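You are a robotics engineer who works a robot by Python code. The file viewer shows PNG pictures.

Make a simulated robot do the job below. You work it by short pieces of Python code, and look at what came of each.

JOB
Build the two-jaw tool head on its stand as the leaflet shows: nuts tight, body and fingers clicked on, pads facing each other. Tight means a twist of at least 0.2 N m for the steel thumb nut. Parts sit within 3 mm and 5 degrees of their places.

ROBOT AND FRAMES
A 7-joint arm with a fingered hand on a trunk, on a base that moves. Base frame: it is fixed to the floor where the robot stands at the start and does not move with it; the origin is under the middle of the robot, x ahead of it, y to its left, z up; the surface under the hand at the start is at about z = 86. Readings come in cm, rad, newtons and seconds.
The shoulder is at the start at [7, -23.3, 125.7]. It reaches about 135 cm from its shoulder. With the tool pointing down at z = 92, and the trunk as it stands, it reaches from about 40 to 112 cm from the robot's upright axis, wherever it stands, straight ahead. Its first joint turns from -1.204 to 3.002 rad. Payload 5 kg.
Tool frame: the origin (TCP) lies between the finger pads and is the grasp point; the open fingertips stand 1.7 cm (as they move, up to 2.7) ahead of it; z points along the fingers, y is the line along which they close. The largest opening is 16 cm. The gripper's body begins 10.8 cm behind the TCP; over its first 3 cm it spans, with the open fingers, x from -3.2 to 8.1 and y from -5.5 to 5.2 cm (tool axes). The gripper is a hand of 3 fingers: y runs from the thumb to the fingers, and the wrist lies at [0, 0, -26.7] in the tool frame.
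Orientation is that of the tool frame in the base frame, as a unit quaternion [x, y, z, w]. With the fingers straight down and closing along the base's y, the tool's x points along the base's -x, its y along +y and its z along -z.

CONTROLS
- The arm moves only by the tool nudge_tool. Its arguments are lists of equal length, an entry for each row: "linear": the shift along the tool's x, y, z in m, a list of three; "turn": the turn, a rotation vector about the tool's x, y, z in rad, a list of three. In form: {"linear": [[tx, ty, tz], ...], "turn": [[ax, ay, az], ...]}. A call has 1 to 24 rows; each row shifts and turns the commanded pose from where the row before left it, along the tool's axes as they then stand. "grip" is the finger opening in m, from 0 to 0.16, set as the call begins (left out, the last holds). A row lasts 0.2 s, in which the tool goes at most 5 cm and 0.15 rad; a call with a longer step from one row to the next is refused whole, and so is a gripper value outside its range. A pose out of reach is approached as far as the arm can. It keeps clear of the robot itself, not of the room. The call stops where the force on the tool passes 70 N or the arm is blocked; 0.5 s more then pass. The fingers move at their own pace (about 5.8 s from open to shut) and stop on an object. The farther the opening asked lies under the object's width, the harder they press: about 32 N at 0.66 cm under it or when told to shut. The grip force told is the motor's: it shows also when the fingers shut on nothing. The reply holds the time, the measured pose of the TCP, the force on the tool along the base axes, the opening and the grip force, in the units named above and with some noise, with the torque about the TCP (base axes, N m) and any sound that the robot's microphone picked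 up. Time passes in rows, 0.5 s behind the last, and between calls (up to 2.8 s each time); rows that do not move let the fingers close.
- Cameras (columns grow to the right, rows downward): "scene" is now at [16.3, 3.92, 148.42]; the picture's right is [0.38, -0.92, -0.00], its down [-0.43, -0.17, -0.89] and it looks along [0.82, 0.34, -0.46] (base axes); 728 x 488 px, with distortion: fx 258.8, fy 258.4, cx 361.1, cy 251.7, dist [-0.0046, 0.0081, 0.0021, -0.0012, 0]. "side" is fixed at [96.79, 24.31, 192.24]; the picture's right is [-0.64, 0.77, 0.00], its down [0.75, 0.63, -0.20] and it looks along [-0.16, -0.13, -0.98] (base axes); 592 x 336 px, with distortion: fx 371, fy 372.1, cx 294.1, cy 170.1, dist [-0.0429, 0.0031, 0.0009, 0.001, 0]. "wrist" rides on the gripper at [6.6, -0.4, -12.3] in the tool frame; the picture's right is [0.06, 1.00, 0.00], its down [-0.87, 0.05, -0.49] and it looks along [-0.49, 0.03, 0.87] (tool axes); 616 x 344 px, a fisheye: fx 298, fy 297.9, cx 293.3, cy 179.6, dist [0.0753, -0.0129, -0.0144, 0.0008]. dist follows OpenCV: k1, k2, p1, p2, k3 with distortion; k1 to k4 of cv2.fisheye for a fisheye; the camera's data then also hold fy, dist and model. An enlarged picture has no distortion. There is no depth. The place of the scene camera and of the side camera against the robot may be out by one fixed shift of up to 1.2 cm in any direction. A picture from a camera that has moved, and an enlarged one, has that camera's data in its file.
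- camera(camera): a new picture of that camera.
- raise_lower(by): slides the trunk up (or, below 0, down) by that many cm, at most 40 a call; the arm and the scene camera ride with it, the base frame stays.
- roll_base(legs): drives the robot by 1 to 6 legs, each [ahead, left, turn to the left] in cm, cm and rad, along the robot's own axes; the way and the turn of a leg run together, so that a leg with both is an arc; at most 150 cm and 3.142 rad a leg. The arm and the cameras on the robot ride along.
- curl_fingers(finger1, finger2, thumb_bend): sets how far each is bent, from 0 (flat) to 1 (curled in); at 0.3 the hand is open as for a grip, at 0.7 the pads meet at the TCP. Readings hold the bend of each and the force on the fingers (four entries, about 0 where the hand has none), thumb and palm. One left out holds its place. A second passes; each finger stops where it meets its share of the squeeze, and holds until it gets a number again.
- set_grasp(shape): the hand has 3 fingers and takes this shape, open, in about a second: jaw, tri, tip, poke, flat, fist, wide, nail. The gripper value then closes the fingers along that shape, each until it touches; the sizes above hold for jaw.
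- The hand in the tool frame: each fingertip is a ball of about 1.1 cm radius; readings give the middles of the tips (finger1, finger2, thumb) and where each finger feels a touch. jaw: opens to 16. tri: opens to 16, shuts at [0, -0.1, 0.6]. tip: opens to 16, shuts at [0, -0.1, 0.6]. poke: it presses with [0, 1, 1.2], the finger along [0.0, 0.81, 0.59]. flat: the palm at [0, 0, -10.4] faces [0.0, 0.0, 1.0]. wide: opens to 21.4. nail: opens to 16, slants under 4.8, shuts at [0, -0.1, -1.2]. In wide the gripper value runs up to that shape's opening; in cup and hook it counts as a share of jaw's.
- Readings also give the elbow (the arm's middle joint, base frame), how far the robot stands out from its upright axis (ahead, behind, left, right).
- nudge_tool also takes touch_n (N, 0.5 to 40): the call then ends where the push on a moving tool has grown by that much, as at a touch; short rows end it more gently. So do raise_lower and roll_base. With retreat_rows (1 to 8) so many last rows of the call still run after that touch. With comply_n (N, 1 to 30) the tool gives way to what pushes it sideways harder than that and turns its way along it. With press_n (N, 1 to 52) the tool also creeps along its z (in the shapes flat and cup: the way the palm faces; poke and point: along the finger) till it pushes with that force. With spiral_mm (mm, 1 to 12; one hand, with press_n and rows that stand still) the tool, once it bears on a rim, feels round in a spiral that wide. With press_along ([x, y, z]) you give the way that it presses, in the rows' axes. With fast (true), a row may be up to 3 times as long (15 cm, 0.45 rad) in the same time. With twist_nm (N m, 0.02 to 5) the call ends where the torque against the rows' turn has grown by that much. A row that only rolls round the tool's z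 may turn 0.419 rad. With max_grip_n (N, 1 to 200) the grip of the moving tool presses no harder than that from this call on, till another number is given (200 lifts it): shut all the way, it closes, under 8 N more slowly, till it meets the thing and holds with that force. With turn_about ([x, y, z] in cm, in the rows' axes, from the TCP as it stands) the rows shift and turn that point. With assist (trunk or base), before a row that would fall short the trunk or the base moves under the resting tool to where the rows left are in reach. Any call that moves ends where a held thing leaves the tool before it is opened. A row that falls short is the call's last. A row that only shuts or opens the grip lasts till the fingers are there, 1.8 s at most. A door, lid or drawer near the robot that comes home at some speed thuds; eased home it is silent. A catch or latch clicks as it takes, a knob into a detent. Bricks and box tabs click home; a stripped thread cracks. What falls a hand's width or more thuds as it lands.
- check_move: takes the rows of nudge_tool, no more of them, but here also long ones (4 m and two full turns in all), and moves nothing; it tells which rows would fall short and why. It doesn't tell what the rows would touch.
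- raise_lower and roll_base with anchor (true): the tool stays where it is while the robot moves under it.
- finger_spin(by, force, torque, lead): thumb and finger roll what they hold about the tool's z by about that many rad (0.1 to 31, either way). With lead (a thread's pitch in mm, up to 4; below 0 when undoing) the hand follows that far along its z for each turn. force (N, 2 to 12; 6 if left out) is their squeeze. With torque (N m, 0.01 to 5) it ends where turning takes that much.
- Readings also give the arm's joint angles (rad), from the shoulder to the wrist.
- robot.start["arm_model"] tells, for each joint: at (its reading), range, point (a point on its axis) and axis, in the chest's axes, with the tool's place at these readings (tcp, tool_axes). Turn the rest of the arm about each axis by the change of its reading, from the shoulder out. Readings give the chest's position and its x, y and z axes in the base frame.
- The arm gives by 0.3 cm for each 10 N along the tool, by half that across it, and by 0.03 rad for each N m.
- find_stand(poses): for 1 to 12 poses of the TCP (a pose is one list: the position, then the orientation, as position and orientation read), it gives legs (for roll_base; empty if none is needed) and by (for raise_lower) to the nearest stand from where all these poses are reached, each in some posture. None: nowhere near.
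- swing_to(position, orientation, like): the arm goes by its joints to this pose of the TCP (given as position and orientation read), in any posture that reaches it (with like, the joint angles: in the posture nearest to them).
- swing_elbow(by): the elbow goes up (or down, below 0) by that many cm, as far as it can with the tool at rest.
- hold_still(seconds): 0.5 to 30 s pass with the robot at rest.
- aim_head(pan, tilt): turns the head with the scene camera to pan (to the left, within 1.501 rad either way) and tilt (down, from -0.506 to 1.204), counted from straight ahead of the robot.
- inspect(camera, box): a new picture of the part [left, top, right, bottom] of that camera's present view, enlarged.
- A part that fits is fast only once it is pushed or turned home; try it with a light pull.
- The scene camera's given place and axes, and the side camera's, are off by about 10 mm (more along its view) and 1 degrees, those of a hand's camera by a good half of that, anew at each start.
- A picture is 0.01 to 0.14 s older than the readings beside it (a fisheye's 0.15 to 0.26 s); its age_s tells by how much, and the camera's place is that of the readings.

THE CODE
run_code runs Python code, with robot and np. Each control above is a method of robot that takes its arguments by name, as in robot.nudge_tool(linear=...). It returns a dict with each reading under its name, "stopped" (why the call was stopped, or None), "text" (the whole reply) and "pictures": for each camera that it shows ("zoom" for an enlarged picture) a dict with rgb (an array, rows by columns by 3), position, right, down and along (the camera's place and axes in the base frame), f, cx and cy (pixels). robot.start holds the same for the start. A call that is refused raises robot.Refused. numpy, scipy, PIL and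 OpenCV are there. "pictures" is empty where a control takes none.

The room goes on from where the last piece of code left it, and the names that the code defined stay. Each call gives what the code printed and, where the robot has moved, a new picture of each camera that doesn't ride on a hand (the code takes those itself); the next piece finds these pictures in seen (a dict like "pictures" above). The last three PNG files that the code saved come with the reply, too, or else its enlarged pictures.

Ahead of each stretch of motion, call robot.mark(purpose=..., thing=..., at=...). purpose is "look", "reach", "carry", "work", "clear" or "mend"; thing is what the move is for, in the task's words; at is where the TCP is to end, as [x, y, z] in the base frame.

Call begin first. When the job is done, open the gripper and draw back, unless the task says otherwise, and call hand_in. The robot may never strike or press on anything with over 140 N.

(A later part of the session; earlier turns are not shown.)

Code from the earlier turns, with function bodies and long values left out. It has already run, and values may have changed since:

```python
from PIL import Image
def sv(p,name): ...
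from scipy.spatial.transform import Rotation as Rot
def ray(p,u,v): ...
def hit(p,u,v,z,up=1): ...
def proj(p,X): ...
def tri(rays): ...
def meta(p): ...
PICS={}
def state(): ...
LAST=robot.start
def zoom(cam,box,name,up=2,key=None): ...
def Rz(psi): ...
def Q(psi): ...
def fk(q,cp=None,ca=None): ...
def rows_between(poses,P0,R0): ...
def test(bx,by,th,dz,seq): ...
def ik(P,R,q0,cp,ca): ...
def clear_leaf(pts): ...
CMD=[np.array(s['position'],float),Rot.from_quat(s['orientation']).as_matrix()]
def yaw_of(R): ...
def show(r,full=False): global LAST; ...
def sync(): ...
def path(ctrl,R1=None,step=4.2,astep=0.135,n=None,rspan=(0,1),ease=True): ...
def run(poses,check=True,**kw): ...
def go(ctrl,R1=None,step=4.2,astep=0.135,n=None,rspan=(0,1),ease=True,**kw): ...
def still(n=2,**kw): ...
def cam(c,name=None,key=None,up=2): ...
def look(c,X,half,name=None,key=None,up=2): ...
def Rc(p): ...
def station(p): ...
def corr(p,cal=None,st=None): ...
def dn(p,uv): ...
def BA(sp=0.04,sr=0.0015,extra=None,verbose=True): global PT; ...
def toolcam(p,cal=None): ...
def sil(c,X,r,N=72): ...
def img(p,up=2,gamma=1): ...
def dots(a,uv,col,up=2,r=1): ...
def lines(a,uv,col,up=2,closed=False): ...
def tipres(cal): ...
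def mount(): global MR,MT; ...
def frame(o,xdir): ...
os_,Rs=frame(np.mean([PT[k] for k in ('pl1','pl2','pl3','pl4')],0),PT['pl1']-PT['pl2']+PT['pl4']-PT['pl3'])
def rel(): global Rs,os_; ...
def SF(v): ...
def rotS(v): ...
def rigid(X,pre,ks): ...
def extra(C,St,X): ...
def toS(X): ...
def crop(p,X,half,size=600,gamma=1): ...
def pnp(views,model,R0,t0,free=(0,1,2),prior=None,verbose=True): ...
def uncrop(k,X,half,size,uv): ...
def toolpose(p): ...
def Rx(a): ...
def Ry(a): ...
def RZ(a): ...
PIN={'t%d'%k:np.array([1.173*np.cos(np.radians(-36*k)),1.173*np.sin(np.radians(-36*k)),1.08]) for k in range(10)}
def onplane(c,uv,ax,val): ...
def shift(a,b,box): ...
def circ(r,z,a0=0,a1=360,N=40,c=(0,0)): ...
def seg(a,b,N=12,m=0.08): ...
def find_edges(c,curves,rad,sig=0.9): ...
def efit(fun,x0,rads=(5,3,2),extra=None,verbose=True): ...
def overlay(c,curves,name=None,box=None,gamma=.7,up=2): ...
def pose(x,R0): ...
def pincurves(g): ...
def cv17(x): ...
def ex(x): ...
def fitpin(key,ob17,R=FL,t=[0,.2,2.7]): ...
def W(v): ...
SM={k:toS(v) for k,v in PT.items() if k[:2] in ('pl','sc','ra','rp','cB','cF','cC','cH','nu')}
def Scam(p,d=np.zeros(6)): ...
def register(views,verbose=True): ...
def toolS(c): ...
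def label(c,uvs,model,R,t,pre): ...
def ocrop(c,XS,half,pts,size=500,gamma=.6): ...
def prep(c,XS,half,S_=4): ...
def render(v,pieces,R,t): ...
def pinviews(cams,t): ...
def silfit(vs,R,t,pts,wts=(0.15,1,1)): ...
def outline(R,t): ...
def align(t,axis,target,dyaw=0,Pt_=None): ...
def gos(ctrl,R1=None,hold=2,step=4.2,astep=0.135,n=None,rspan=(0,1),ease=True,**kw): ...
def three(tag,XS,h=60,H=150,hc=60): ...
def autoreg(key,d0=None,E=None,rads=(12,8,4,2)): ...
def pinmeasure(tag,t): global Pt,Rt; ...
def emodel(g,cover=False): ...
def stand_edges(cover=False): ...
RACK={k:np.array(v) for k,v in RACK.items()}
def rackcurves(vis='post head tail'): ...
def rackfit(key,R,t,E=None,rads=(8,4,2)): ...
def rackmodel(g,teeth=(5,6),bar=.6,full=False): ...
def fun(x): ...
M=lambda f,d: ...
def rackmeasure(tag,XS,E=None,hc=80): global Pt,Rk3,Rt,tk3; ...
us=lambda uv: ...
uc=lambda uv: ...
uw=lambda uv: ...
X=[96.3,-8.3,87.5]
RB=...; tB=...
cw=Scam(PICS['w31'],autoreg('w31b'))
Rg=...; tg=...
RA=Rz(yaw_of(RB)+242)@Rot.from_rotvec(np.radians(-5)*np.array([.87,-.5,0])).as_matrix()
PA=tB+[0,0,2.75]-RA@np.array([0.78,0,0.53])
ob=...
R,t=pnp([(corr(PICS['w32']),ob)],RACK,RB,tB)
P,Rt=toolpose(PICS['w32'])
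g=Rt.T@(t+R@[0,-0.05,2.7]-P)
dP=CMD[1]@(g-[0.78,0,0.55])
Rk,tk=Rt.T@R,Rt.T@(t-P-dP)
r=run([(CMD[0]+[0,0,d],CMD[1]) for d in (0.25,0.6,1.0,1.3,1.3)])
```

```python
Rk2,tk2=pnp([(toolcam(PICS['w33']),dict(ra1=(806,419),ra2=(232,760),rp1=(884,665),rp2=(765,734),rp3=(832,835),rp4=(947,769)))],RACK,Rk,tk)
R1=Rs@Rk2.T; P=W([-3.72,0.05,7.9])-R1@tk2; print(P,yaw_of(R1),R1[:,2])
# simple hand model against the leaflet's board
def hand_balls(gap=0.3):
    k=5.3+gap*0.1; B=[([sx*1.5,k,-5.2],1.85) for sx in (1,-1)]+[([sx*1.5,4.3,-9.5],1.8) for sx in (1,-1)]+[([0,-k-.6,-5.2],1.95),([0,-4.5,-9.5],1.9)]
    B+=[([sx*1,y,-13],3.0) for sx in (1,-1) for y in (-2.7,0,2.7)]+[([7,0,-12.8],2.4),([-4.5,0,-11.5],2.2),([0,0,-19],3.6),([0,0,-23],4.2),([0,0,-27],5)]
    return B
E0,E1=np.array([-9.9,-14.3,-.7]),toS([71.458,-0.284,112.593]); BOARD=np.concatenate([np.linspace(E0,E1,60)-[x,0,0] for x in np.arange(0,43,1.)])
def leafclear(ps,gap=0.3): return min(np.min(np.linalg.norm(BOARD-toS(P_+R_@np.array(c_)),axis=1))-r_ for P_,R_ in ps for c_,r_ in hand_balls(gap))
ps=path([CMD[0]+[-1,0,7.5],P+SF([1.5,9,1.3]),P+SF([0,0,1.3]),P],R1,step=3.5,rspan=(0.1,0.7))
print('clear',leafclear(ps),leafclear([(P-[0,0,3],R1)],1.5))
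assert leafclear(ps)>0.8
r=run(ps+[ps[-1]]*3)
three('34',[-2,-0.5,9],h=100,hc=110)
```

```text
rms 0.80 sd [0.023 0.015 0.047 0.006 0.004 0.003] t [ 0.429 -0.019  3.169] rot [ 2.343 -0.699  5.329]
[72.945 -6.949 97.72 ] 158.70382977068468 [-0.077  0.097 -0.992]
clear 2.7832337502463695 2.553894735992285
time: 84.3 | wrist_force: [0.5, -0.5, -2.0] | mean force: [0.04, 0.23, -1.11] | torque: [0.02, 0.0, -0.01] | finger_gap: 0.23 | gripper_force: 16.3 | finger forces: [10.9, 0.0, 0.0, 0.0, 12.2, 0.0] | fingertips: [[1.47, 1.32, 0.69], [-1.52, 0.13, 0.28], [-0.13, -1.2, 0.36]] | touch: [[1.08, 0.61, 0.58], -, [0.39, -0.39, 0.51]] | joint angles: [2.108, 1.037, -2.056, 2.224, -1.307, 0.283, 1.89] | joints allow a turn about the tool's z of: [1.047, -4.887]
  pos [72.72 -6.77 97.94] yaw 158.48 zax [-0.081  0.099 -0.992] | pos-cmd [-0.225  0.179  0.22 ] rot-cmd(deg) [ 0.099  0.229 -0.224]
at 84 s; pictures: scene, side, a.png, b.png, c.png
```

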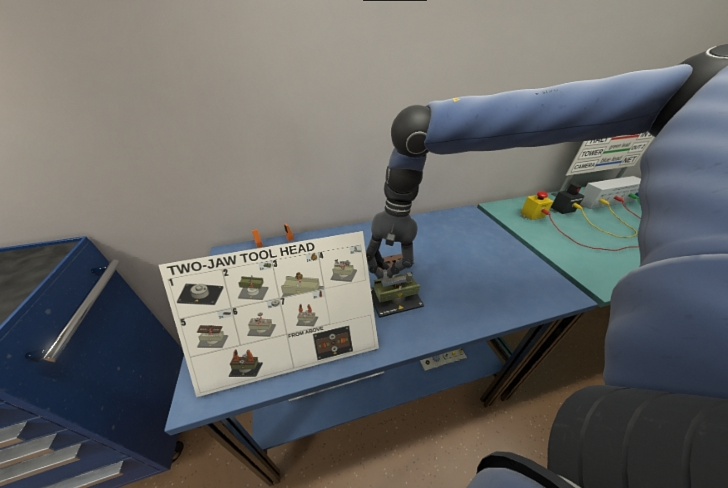

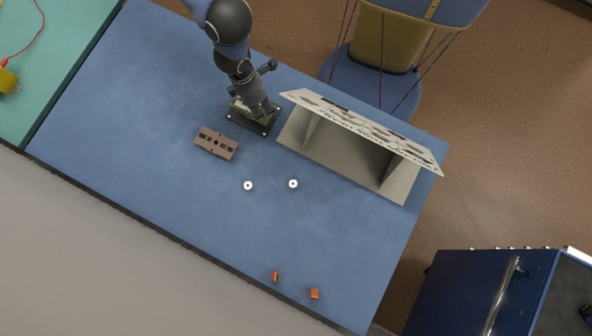

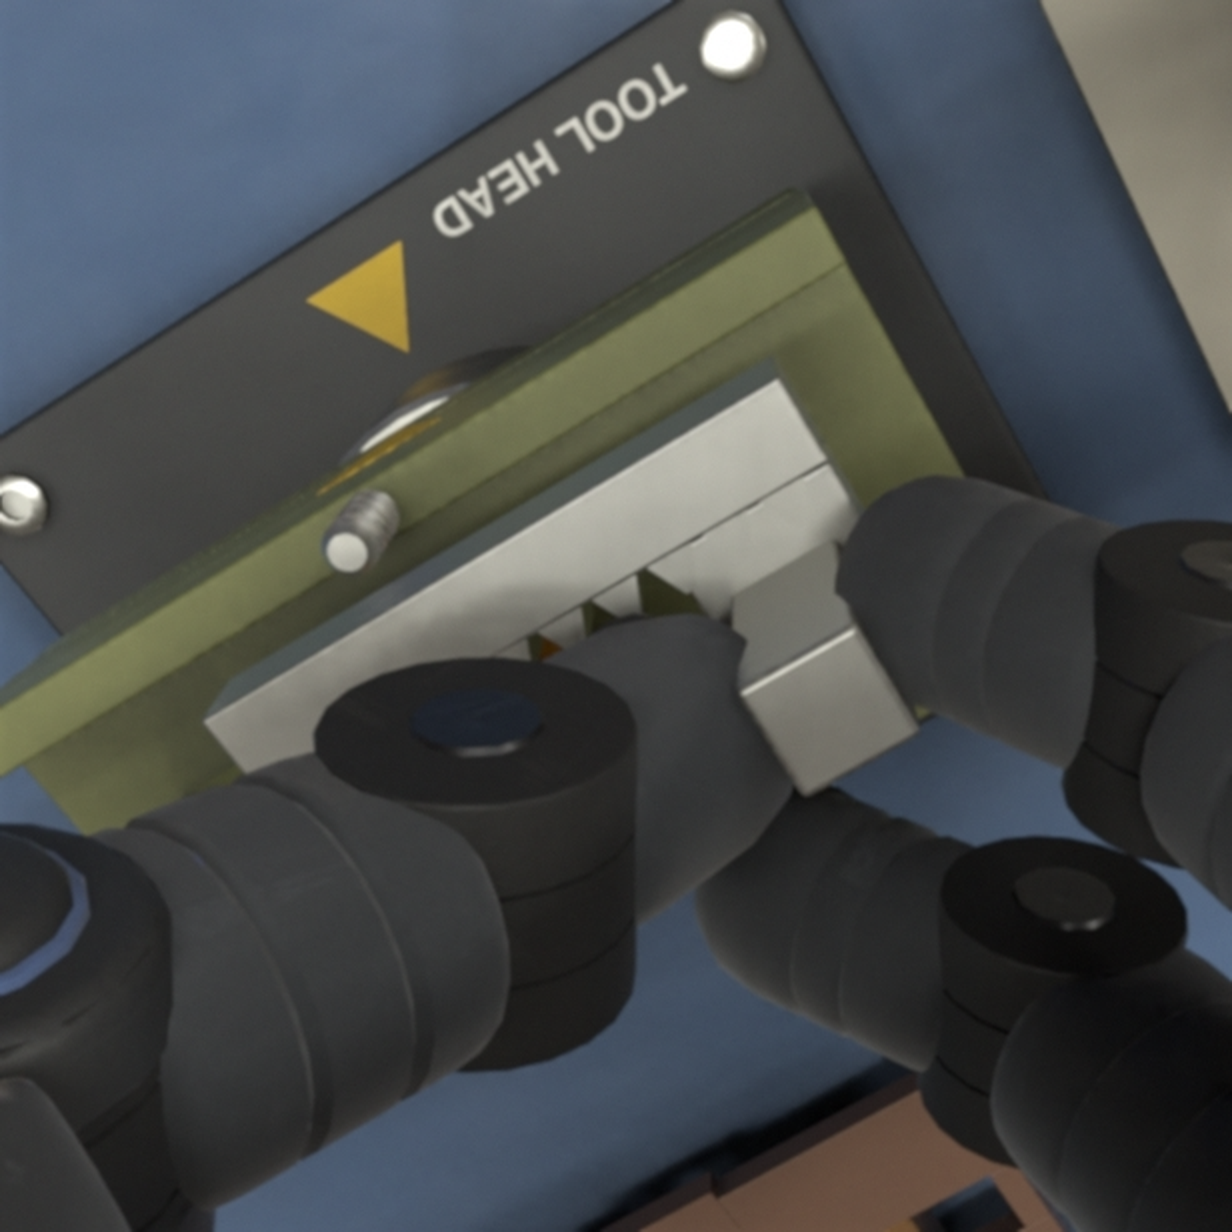

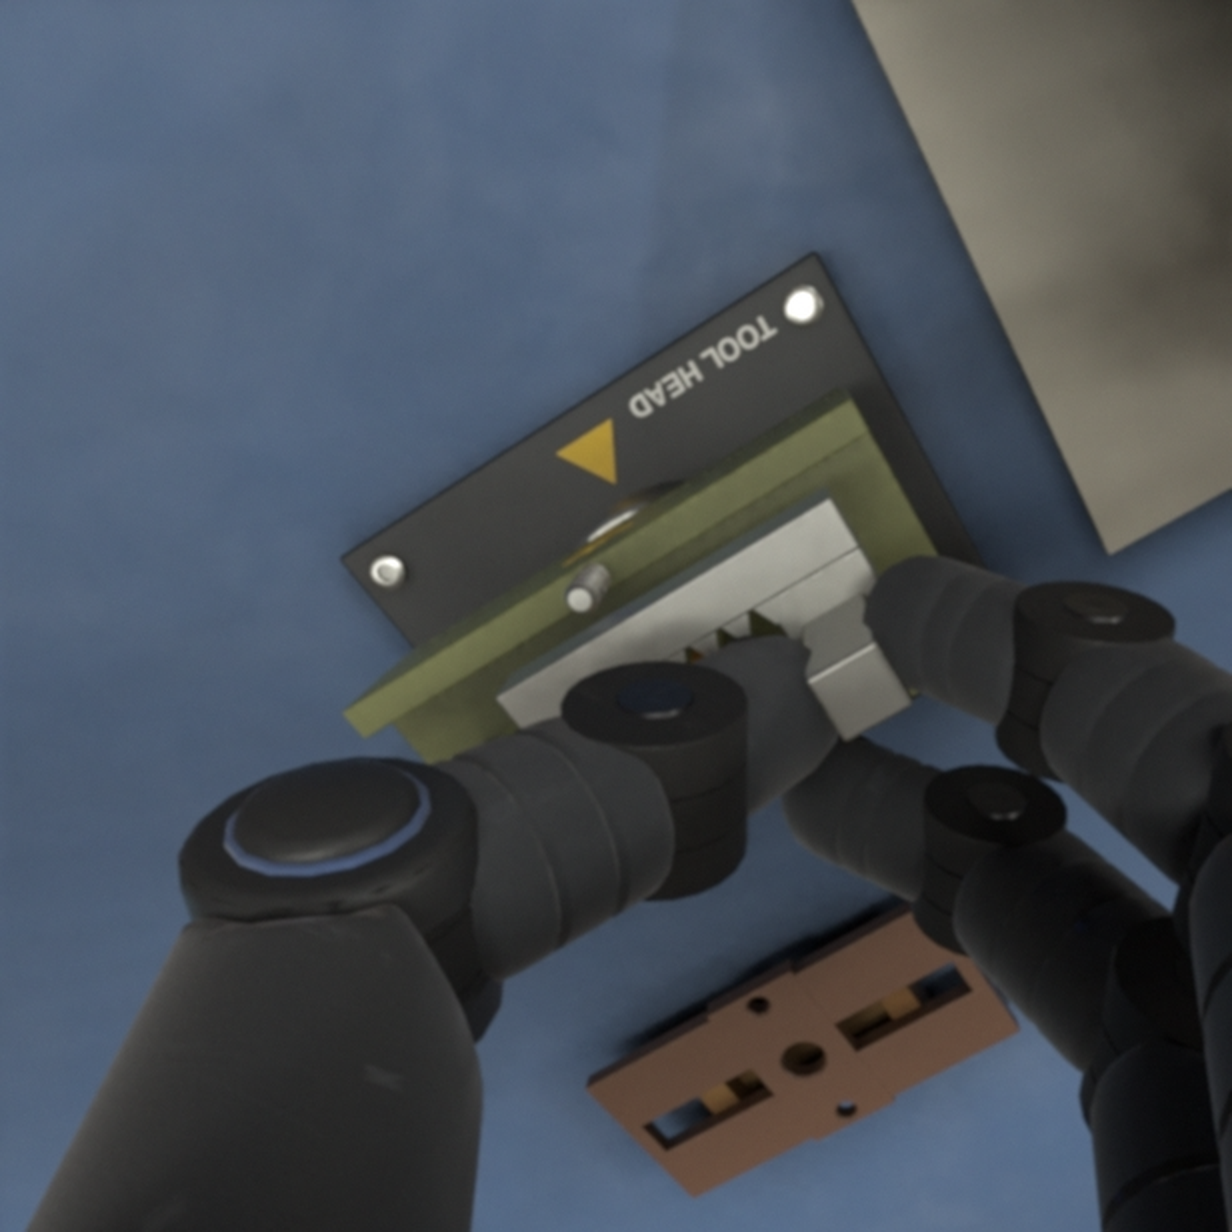

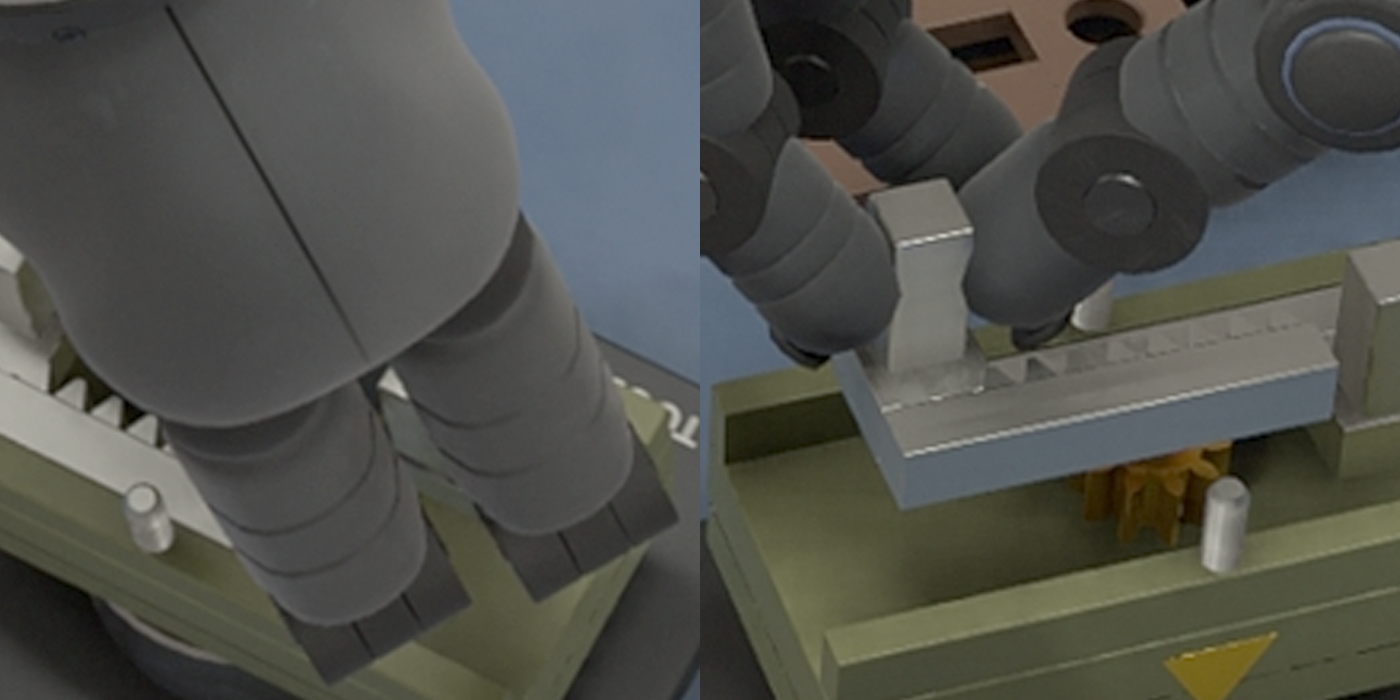

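```python
X=W([-2,-.5,9]); uc=lambda uv:uncrop('c34',X,110,700,uv)
RACK['rb1']=RACK['ra1']*[1,1,0];RACK['rb2']=RACK['ra2']*[1,1,0]
dw=register({'w34b':dict(pl1=(340,560),pl2=(816,254),sc1=(387,571),sc2=(804,304),b1=(343,713),b2=(851,400),cBR=(695,1196),cFR=(587,1086),cBL=(1019,1026),cC=(803,1059)),'w34':dict(studF=(346,551),b2=(815,207))}); da=autoreg('w34b',dw,rads=(3,2))
dc=register({'c34':M(uc,dict(studF=(527,491),b2=(138,667),b3=(15,385)))})
print(toolS(Scam(PICS['w34'],dw))[0],toolS(Scam(PICS['w34'],da))[0],toS(LAST['position']),toS(CMD[0]))
cw,cc=Scam(PICS['w34'],dw),Scam(PICS['c34'],dc); Pt,Rt=toolS(cw)
V=[(cw,dict(ra1=(780,379),ra2=(203,721),rp1=(857,626),rp2=(739,694),rp3=(805,797),rp4=(920,729))),
(cc,M(uc,dict(ra1=(205,457),ra2=(636,363),rp1=(196,244),rp2=(273,229),rp3=(246,178),rp4=(171,194),rb1=(204,508),rb2=(632,417))))]
pnp(V[:1],RACK,np.eye(3),[-3.7,0,8]);R,t=pnp(V,RACK,np.eye(3),[-3.7,0,8]); HR,Ht=Rt.T@R,Rt.T@(t-Pt); print(Ht)
assert abs(t[0]+3.7)<0.5 and abs(t[1])<0.5
P,R1=align(t,R[:,2],[-3.78,0.08,7.65],dyaw=-((yaw_of(R)+180)%360-180))
r=run([(P+[0,0,-d],R1) for d in (0,0.1,0.45,0.85,1.2,1.42,1.42,1.42,1.42)],touch_n=3)
three('35',[-2,-0.5,7.5],h=100,hc=110)
```

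```text
reg ['w34b', 'w34'] [-0.145 -0.046  0.024] [ 0.134 -0.022 -0.011] rms 0.68
   reg ['c34'] [-0.014 -0.033  0.025] [-0.045 -0.008  0.076] rms 0.58
[-3.412  0.64  11.274] [-3.398  0.635 11.226] [-3.373  0.409 11.22 ] [-3.151  0.592 10.999]
   rms 0.90 sd [0.017 0.016 0.049 0.006 0.004 0.003] t [-3.971  0.13   8.119] rot [ 0.179  0.054 -0.314]
   rms 0.88 sd [0.011 0.015 0.021 0.005 0.003 0.002] t [-3.967  0.117  8.107] rot [-0.087  0.109 -0.219]
[ 0.395 -0.034  3.233]
time: 86.3 | wrist_force: [-0.2, -0.4, -1.2] | mean force: [0.06, 0.16, -1.38] | torque: [0.02, -0.07, 0.04] | finger_gap: 0.07 | gripper_force: 15.7 | finger forces: [11.2, 0.0, 0.1, 0.0, 12.4, 0.0] | fingertips: [[1.47, 1.32, 0.69], [-1.52, 0.13, 0.28], [-0.13, -1.2, 0.36]] | touch: [[1.09, 0.69, 0.61], -, [0.46, -0.36, 0.48]] | joint angles: [2.094, 1.038, -2.086, 2.224, -1.279, 0.246, 1.873] | joints allow a turn about the tool's z of: [1.047, -4.887]
  pos [72.94 -6.92 95.97] yaw 158.94 zax [-0.073  0.097 -0.993] | pos-cmd [-0.003  0.211  0.126] rot-cmd(deg) [ 0.12  -0.137  0.01 ]
at 86 s; pictures: scene, side, a.png, b.png, c.png
```

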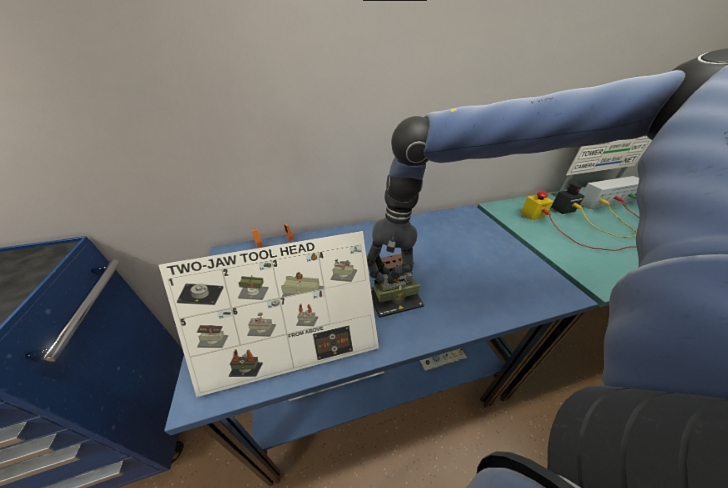

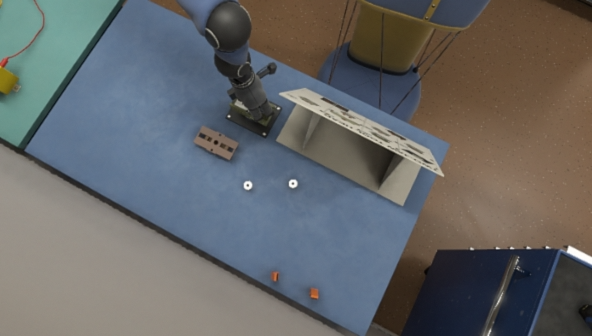

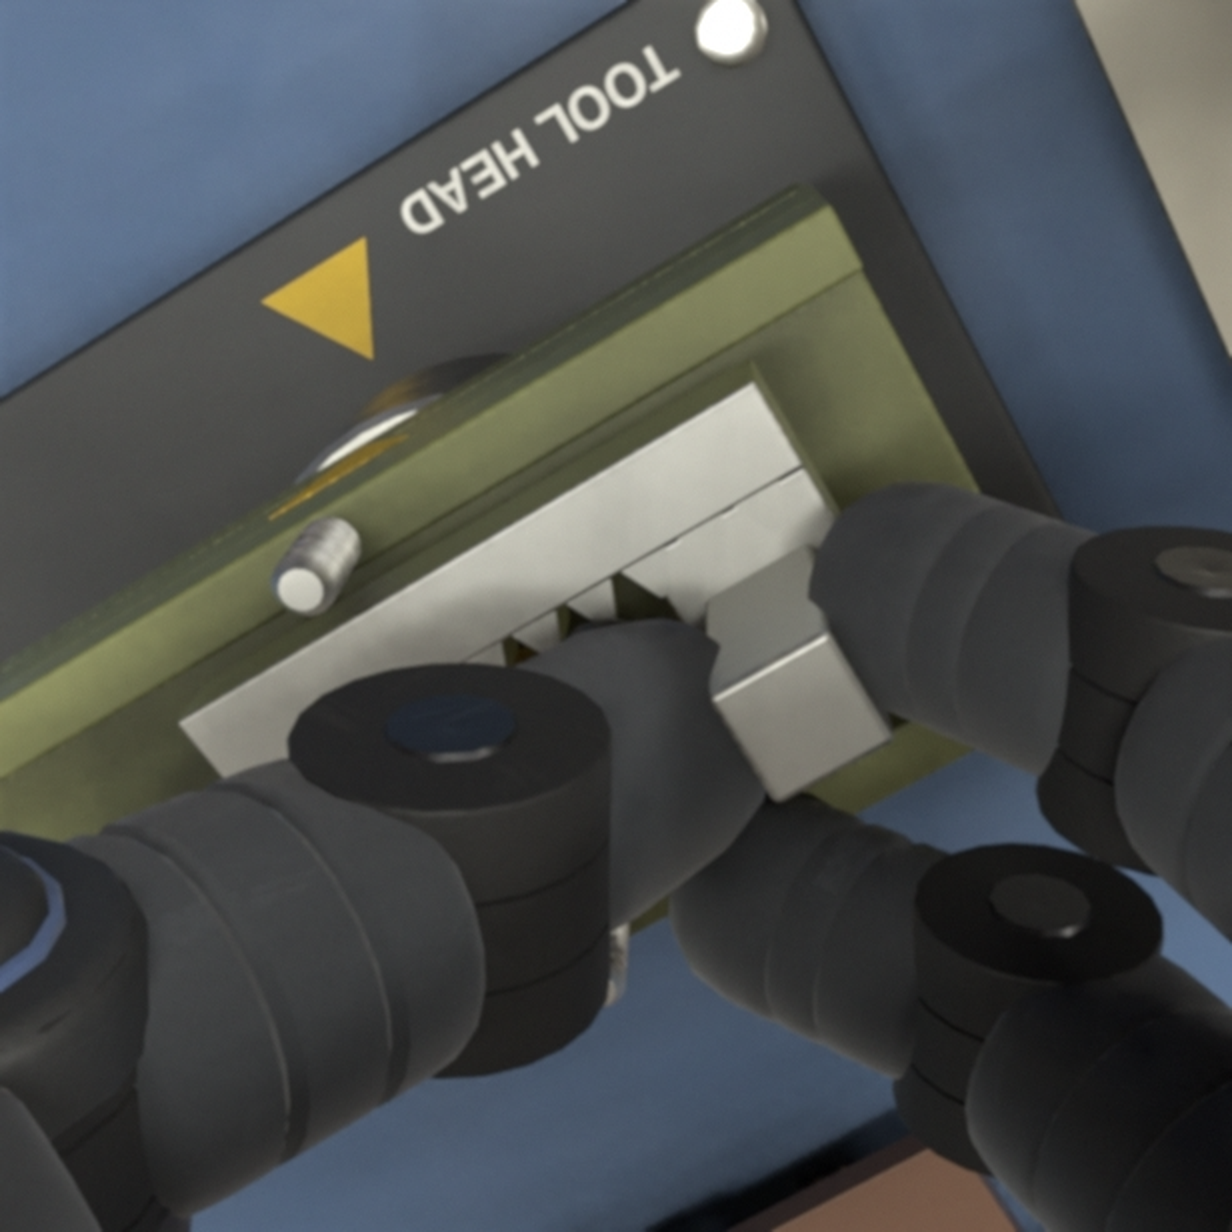

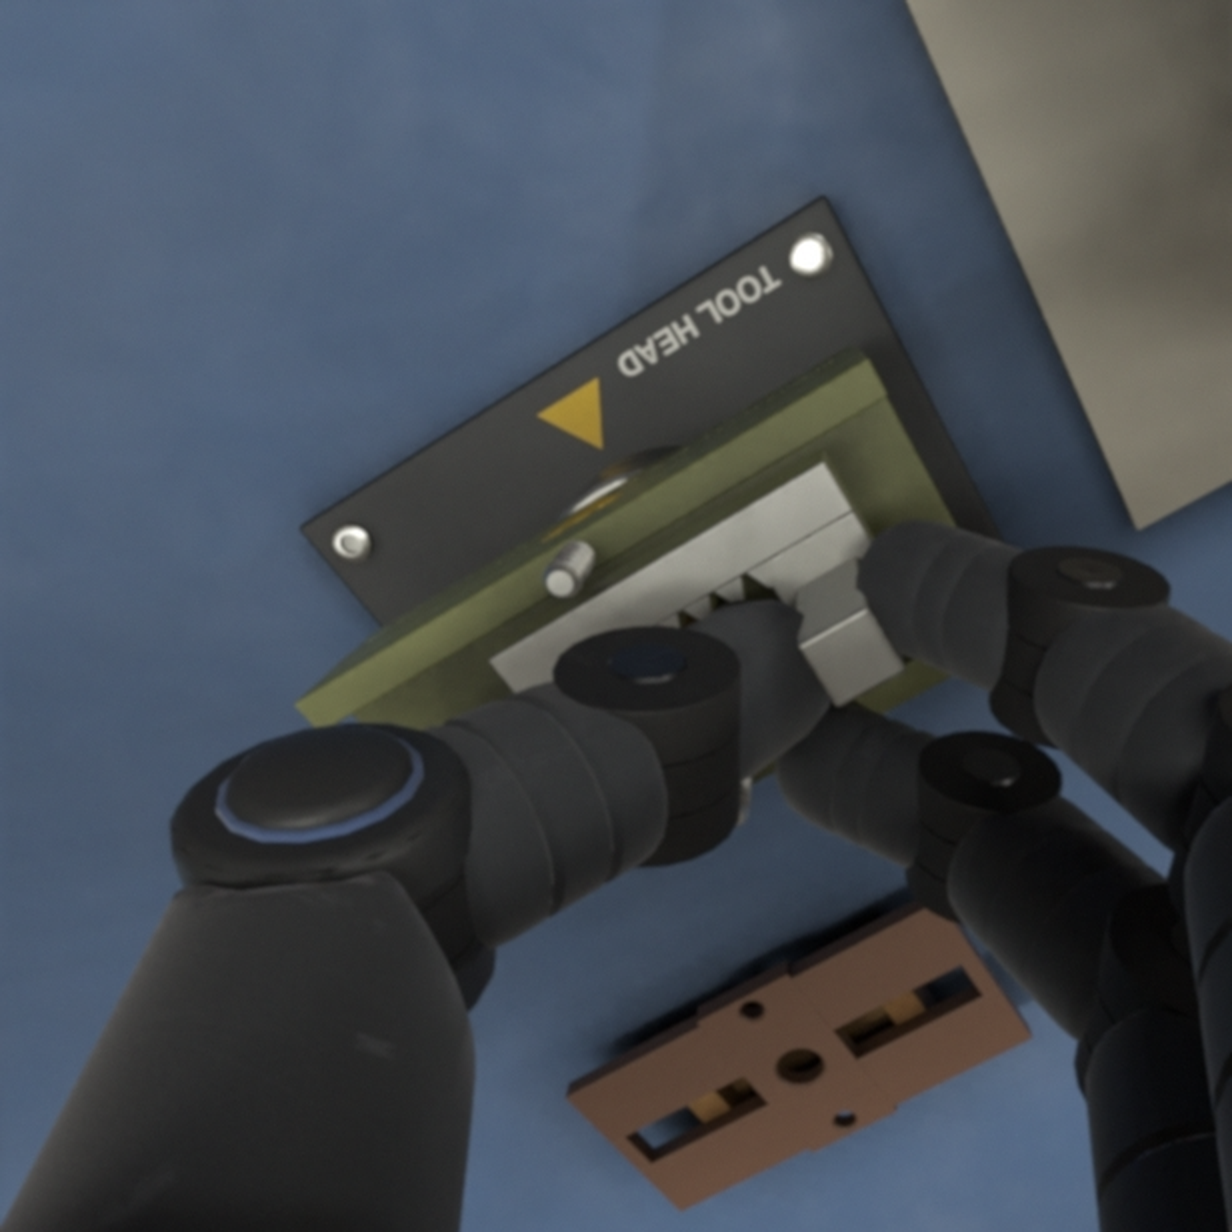

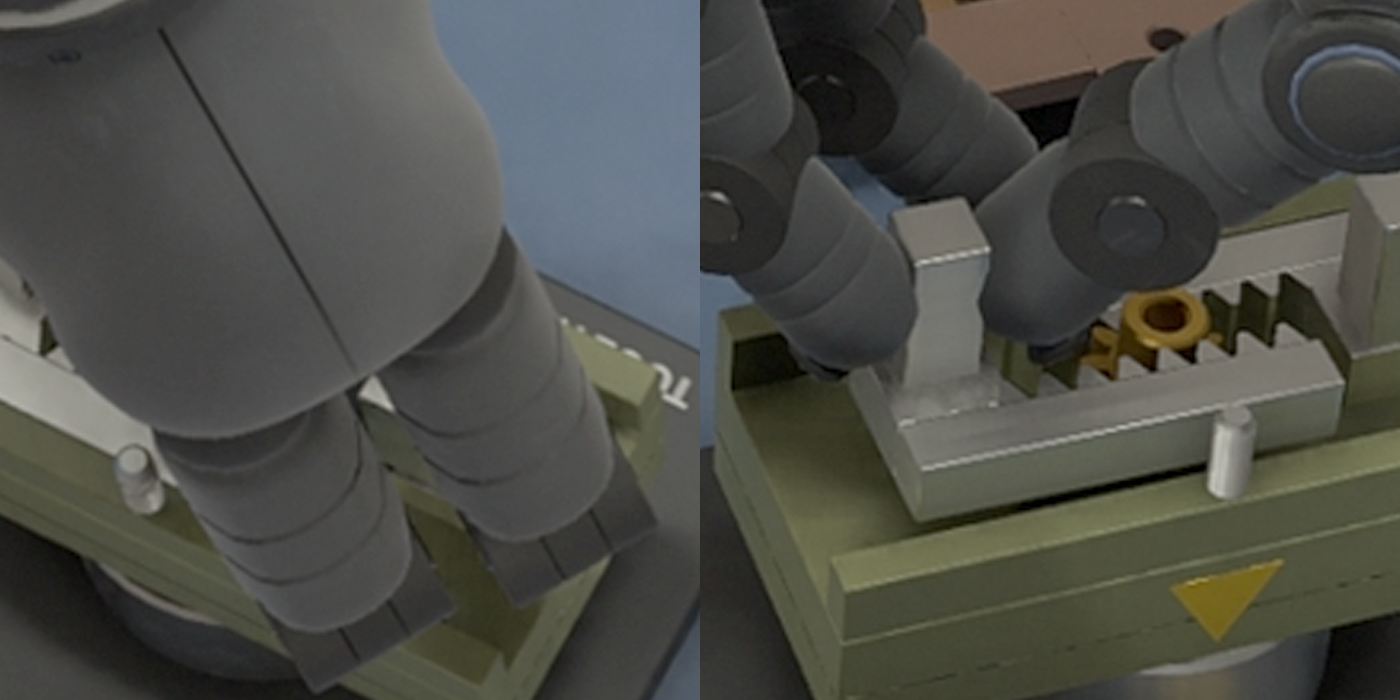

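```python
X=W([-2,-.5,7.5]); uc=lambda uv:uncrop('c35',X,110,700,uv)
dw=register({'w35b':dict(pl1=(298,530),pl2=(825,198),sc1=(351,542),sc2=(812,254),b1=(296,706),cBR=(682,1211),cFR=(567,1096),cBL=(1032,1034),cC=(800,1066)),'w35':dict(studF=(300,590),b2=(830,207))}); da=autoreg('w35b',dw,rads=(3,2))
dc=register({'c35':M(uc,dict(studF=(533,418),b2=(145,593),b3=(21,312)))})
print(toolS(Scam(PICS['w35'],dw))[0],toolS(Scam(PICS['w35'],da))[0],toS(LAST['position']),toS(CMD[0]))
cw,cc=Scam(PICS['w35'],dw),Scam(PICS['c35'],dc); Pt,Rt=toolS(cw); print(Pt+Rt@Ht,hit(cw,300,590,7.51,2),hit(cw,862,268,5.985,2))
V=[(cw,dict(ra1=(754,383),ra2=(177,724),rp1=(830,632),rp2=(712,699),rp3=(778,803),rp4=(893,735))),
(cc,M(uc,dict(ra1=(221,470),ra2=(644,379),rp1=(215,264),rp2=(291,249),rp3=(264,198),rp4=(190,213),rb1=(220,521),rb2=(638,433),k3=(424,356),k5=(540,333),k6=(580,324))))]
R,t=pnp(V,RACK,np.eye(3),[-3.7,0,6.2]); print(t+R@[3.685,-1,0],t+R@[-.88,-2.195,0],t+R@[5.68,-2.195,0])
```

```text
reg ['w35b', 'w35'] [-0.086  0.054 -0.07 ] [0.003 0.061 0.022] rms 0.72
   reg ['c35'] [-0.017 -0.042  0.03 ] [-0.046 -0.01   0.069] rms 0.58
[-3.104  0.713  9.249] [-3.101  0.714  9.285] [-3.18   0.593  9.25 ] [-2.973  0.553  9.124]
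[-3.65   0.202  6.079] [ 0.021 -2.559  7.51 ] [-5.949 -2.22   5.985]
   rms 2.21 sd [0.01  0.015 0.02  0.005 0.003 0.002] t [-3.734  0.167  6.161] rot [0.326 1.347 0.687]
[-0.038 -0.789  6.069] [-4.587 -2.039  6.169] [ 1.97  -1.96   6.015]
at 86 s; pictures: none, as the robot has not moved
```

```python
V[1][1]['k2']=V[1][1].pop('k3')
R,t=pnp(V,RACK,np.eye(3),[-3.7,0,6.2]); print(t+R@[3.685,-1,0],t+R@[-.88,-2.195,0],t+R@[5.68,-2.195,0])
for tag in ('31','34'):
    cc_=Scam(PICS['c'+tag],autoreg('c'+tag)); v=pinviews(((cc_,45,6),),np.array([0,0,4.8]))
    print(tag,hit(cc_,*((proj(cc_,SM['studF'])[0]+.5)*2-.5),7.51,2))
cw31=Scam(PICS['w31'],autoreg('w31b')); print('front tooth',hit(cw31,634,540,5.9,2),hit(cw31,582,594,5.9,2),hit(cw31,701,530,5.9,2))
```

```text
rms 0.81 sd [0.01  0.015 0.02  0.005 0.003 0.002] t [-3.697  0.179  6.152] rot [0.503 0.819 0.364]
[-0.006 -0.797  6.091] [-4.563 -2.021  6.146] [ 1.996 -1.979  6.052]
31 [ 0.01  -2.545  7.51 ]
34 [ 0.01  -2.545  7.51 ]
front tooth [-0.084 -1.166  5.9  ] [ 0.647 -0.952  5.9  ] [-0.758 -0.899  5.9  ]
at 86 s; pictures: none, as the robot has not moved
```

```python
HR,Ht=Rt.T@R,Rt.T@(t+[0.01,0,-.01]-Pt); pm=t+R@[3.685,-1,0]
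P,R1=align(pm,(R[:,2]*.7+[0,0,.3]),pm+[-0.13,-0.16,-0.03],dyaw=-0.28)
r=gos([P],R1,n=2,hold=3)
def quick(tag,ref):
    global Pt,Rt
    p=PICS[ref]; look('wrist',W([0,0,5]),150,None,'w%sb'%tag); d=autoreg('w%sb'%tag); cw=Scam(PICS['w%sb'%tag],d); Pt,Rt=toolS(cw)
    R=Rt@HR; t=Pt+Rt@Ht; print('vision',Pt,'read',toS(LAST['position']),'cmd',toS(CMD[0])); return cw,R,t
P_,R_=toolS(Scam(PICS['w35b'],autoreg('w35b'))); print(P_); HR,Ht=R_.T@R,R_.T@(t+[0.01,0,-.01]-P_)
cw,R,t=quick('36','w35b'); print(t,t+R@[3.685,-1,0],t+R@[-.88,-2.195,0],t+R@[5.68,-2.195,0])
```

```text
time: 87.4 | wrist_force: [1.0, -0.5, -1.0] | mean force: [0.31, -0.47, -1.32] | torque: [0.0, -0.04, -0.01] | finger_gap: 0.07 | gripper_force: 15.9 | finger forces: [11.3, 0.0, 0.0, 0.0, 12.5, 0.1] | fingertips: [[1.47, 1.32, 0.69], [-1.52, 0.13, 0.28], [-0.13, -1.2, 0.36]] | touch: [[1.16, 0.58, 0.6], -, [0.39, -0.4, 0.45]] | joint angles: [2.091, 1.026, -2.086, 2.227, -1.286, 0.244, 1.894] | joints allow a turn about the tool's z of: [1.047, -4.887]
  pos [72.73 -6.91 95.81] yaw 158.44 zax [-0.074  0.081 -0.994] | pos-cmd [-0.058  0.097  0.036] rot-cmd(deg) [-0.188 -0.288 -0.12 ]
[-3.101  0.714  9.285]
vision [-3.208  0.518  9.217] read [-3.234  0.39   9.09 ] cmd [-3.127  0.427  9.054]
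[-3.753 -0.022  6.069] [-0.072 -1.036  6.064] [-4.641 -2.214  6.057] [ 1.919 -2.238  6.058]
at 87 s; pictures: scene, side, 409_zoom.png
```

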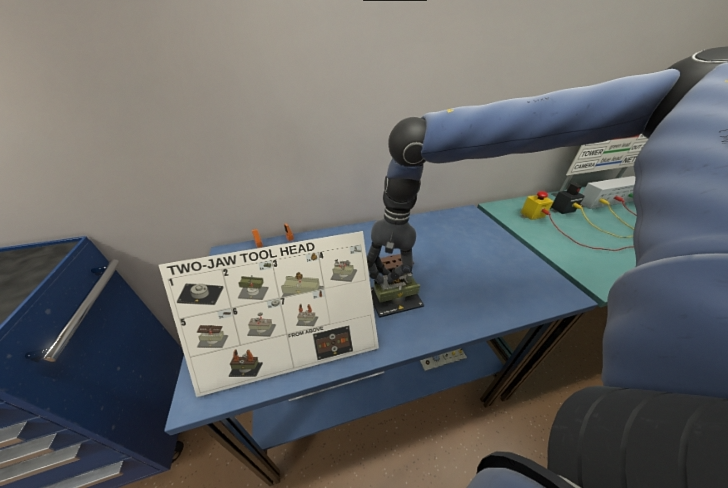

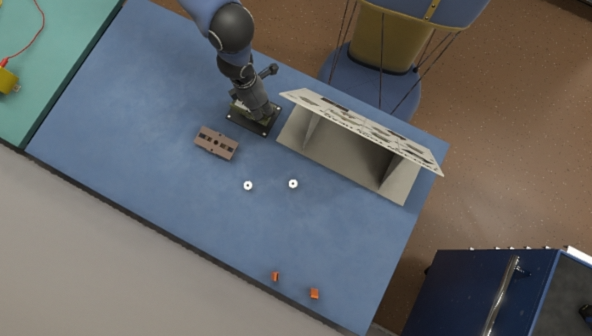

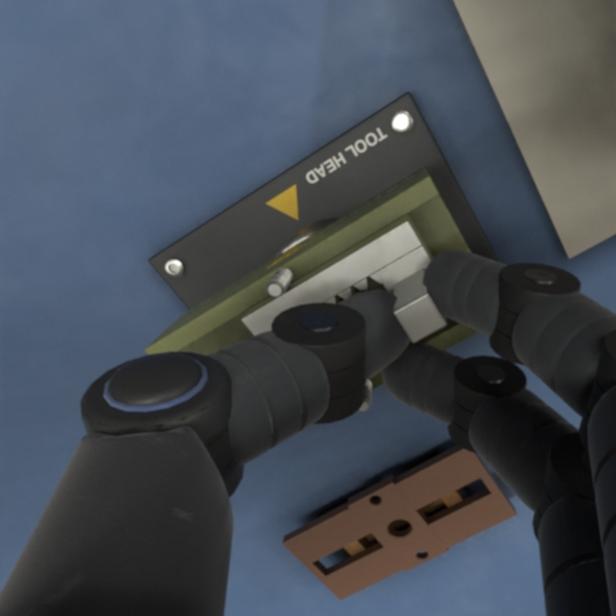

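```python
pm=t+R@[3.685,-1,0]
P,R1=align(pm,[0,0,1],pm+[-0.01,0.06,0],dyaw=0.15); z0=CMD[0][2]; zr=LAST['position'][2]
r=run([(P+[0,0,-d],R1) for d in (0.0,0.06,0.14,0.23,0.35,0.5,0.7,0.9,1.05,1.15,1.15,1.15)],touch_n=2.5)
if r['stopped']: CMD[0][2]=z0+r['position'][2]-zr; still(2)
cw,R,t=quick('37','w35b'); print(t,t+R@[3.685,-1,0],t+R@[-.88,-2.195,0],t+R@[5.68,-2.195,0])
look('scene',W([0,0,6]),60,None,'c37'); look('wrist',W([-2,-.5,6.5]),100,None,'w37')
Image.fromarray(np.hstack([crop(PICS['c37'],W([-1,0,6.5]),120,616,.7),PICS['w37']['rgb']])).save('a.png')
```

```text
time: 90.0 | wrist_force: [0.3, -0.4, 0.5] | mean force: [-0.01, -0.23, -0.3] | torque: [0.01, -0.03, -0.04] | finger_gap: 0.07 | gripper_force: 16.2 | finger forces: [11.4, 0.1, 0.0, 0.0, 12.9, 0.0] | fingertips: [[1.47, 1.32, 0.69], [-1.52, 0.13, 0.28], [-0.13, -1.2, 0.36]] | touch: [[1.1, 0.64, 0.61], -, [0.42, -0.43, 0.49]] | joint angles: [2.072, 1.025, -2.089, 2.224, -1.278, 0.227, 1.892] | joints allow a turn about the tool's z of: [1.047, -4.887]
  pos [72.73 -6.86 94.68] yaw 158.44 zax [-0.074  0.081 -0.994] | pos-cmd [-0.106  0.122  0.056] rot-cmd(deg) [-0.188 -0.288 -0.27 ]
vision [-3.28  0.6   8.16] read [-3.283  0.4    7.96 ] cmd [-3.141  0.479  7.904]
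[-3.825  0.058  5.012] [-0.143 -0.954  5.009] [-4.712 -2.134  5.002] [ 1.848 -2.156  5.005]
at 90 s; pictures: scene, side, a.png
```

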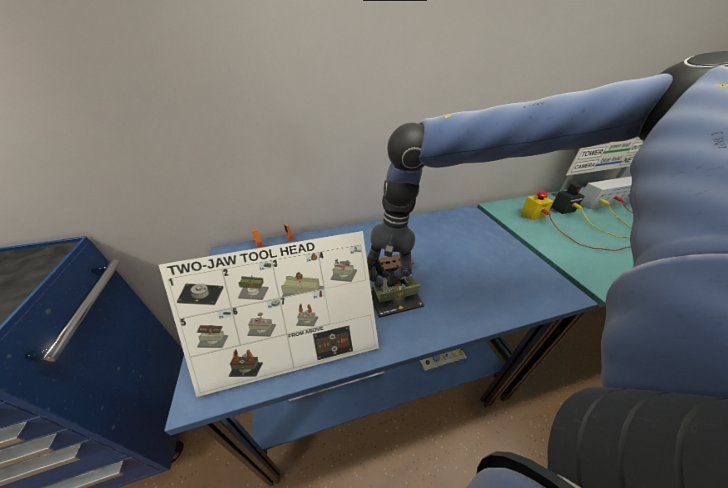

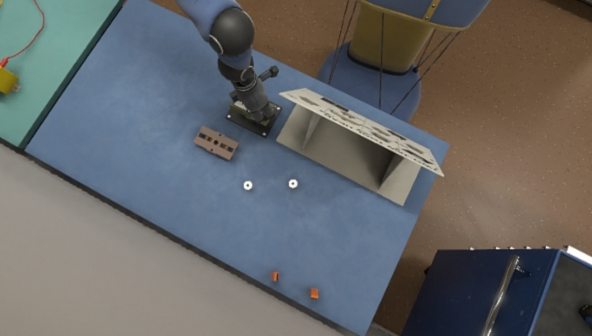

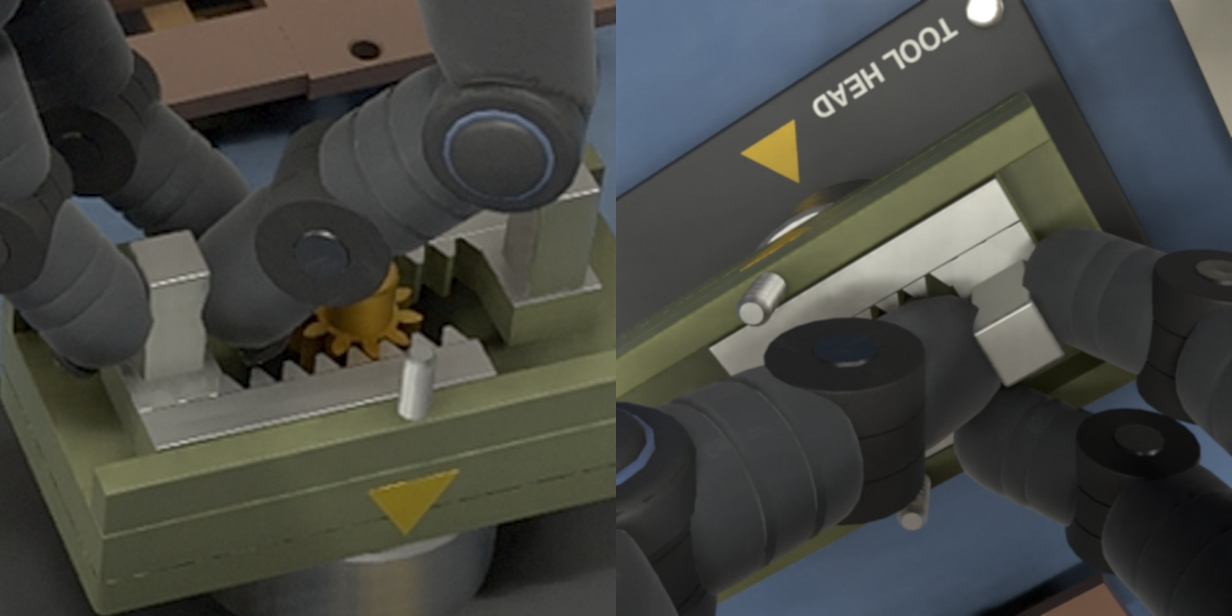

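```python
r=go([CMD[0]+SF([0.13,-0.01,-0.08])],n=2)
robot.mark(purpose='clear',thing='second rack',at=(CMD[0]+[0,0,4]).tolist())
r=run([(CMD[0],CMD[1])]*4,grip=0.014)
if r['finger_gap']>1.1 and max(r['finger forces'])<0.6:
    r=run([(CMD[0]+[0,0,d],CMD[1]) for d in (0.6,1.8,3.1,4,4,4)])
look('side',W([0,0,6]),49,None,'s38');look('scene',W([0,0,6]),60,None,'c38');look('wrist',W([0,0,6]),105,'a.png','w38');look('wrist',W([0,0,5]),150,None,'w38b');
```

```text
time: 90.5 | wrist_force: [0.1, 1.3, 1.0] | torque: [0.05, -0.02, 0.02] | finger_gap: 0.07 | gripper_force: 15.8 | finger forces: [12.0, 0.0, 0.1, 0.0, 12.6, 0.0] | fingertips: [[1.47, 1.32, 0.69], [-1.52, 0.13, 0.28], [-0.13, -1.2, 0.36]] | touch: [[1.11, 0.52, 0.61], -, [0.41, -0.39, 0.51]] | joint angles: [2.072, 1.026, -2.089, 2.222, -1.278, 0.227, 1.89] | joints allow a turn about the tool's z of: [1.047, -4.887]
  pos [72.75 -6.89 94.68] yaw 158.44 zax [-0.076  0.082 -0.994] | pos-cmd [-0.103  0.222  0.136] rot-cmd(deg) [-0.167 -0.175 -0.266]
time: 92.6 | wrist_force: [-1.2, 1.4, 3.9] | mean force: [-0.8, 1.43, 1.64] | torque: [0.03, -0.08, -0.04] | finger_gap: 1.59 | gripper_force: 0.0 | finger forces: [0.2, 2.9, 0.0, 0.0, 2.5, 0.1] | fingertips: [[1.49, 1.91, 0.57], [-1.55, 1.73, 0.63], [-0.05, -1.97, 0.46]] | touch: [-, [-1.91, 1.61, 1.89], [-0.85, -2.82, 0.58]] | joint angles: [2.07, 1.026, -2.089, 2.222, -1.278, 0.225, 1.89] | joints allow a turn about the tool's z of: [1.047, -4.887]
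  pos [72.82 -6.9  94.68] yaw 158.44 zax [-0.074  0.081 -0.994] | pos-cmd [-0.033  0.212  0.136] rot-cmd(deg) [-0.188 -0.288 -0.27 ]
at 93 s; pictures: scene, side, a.png
```

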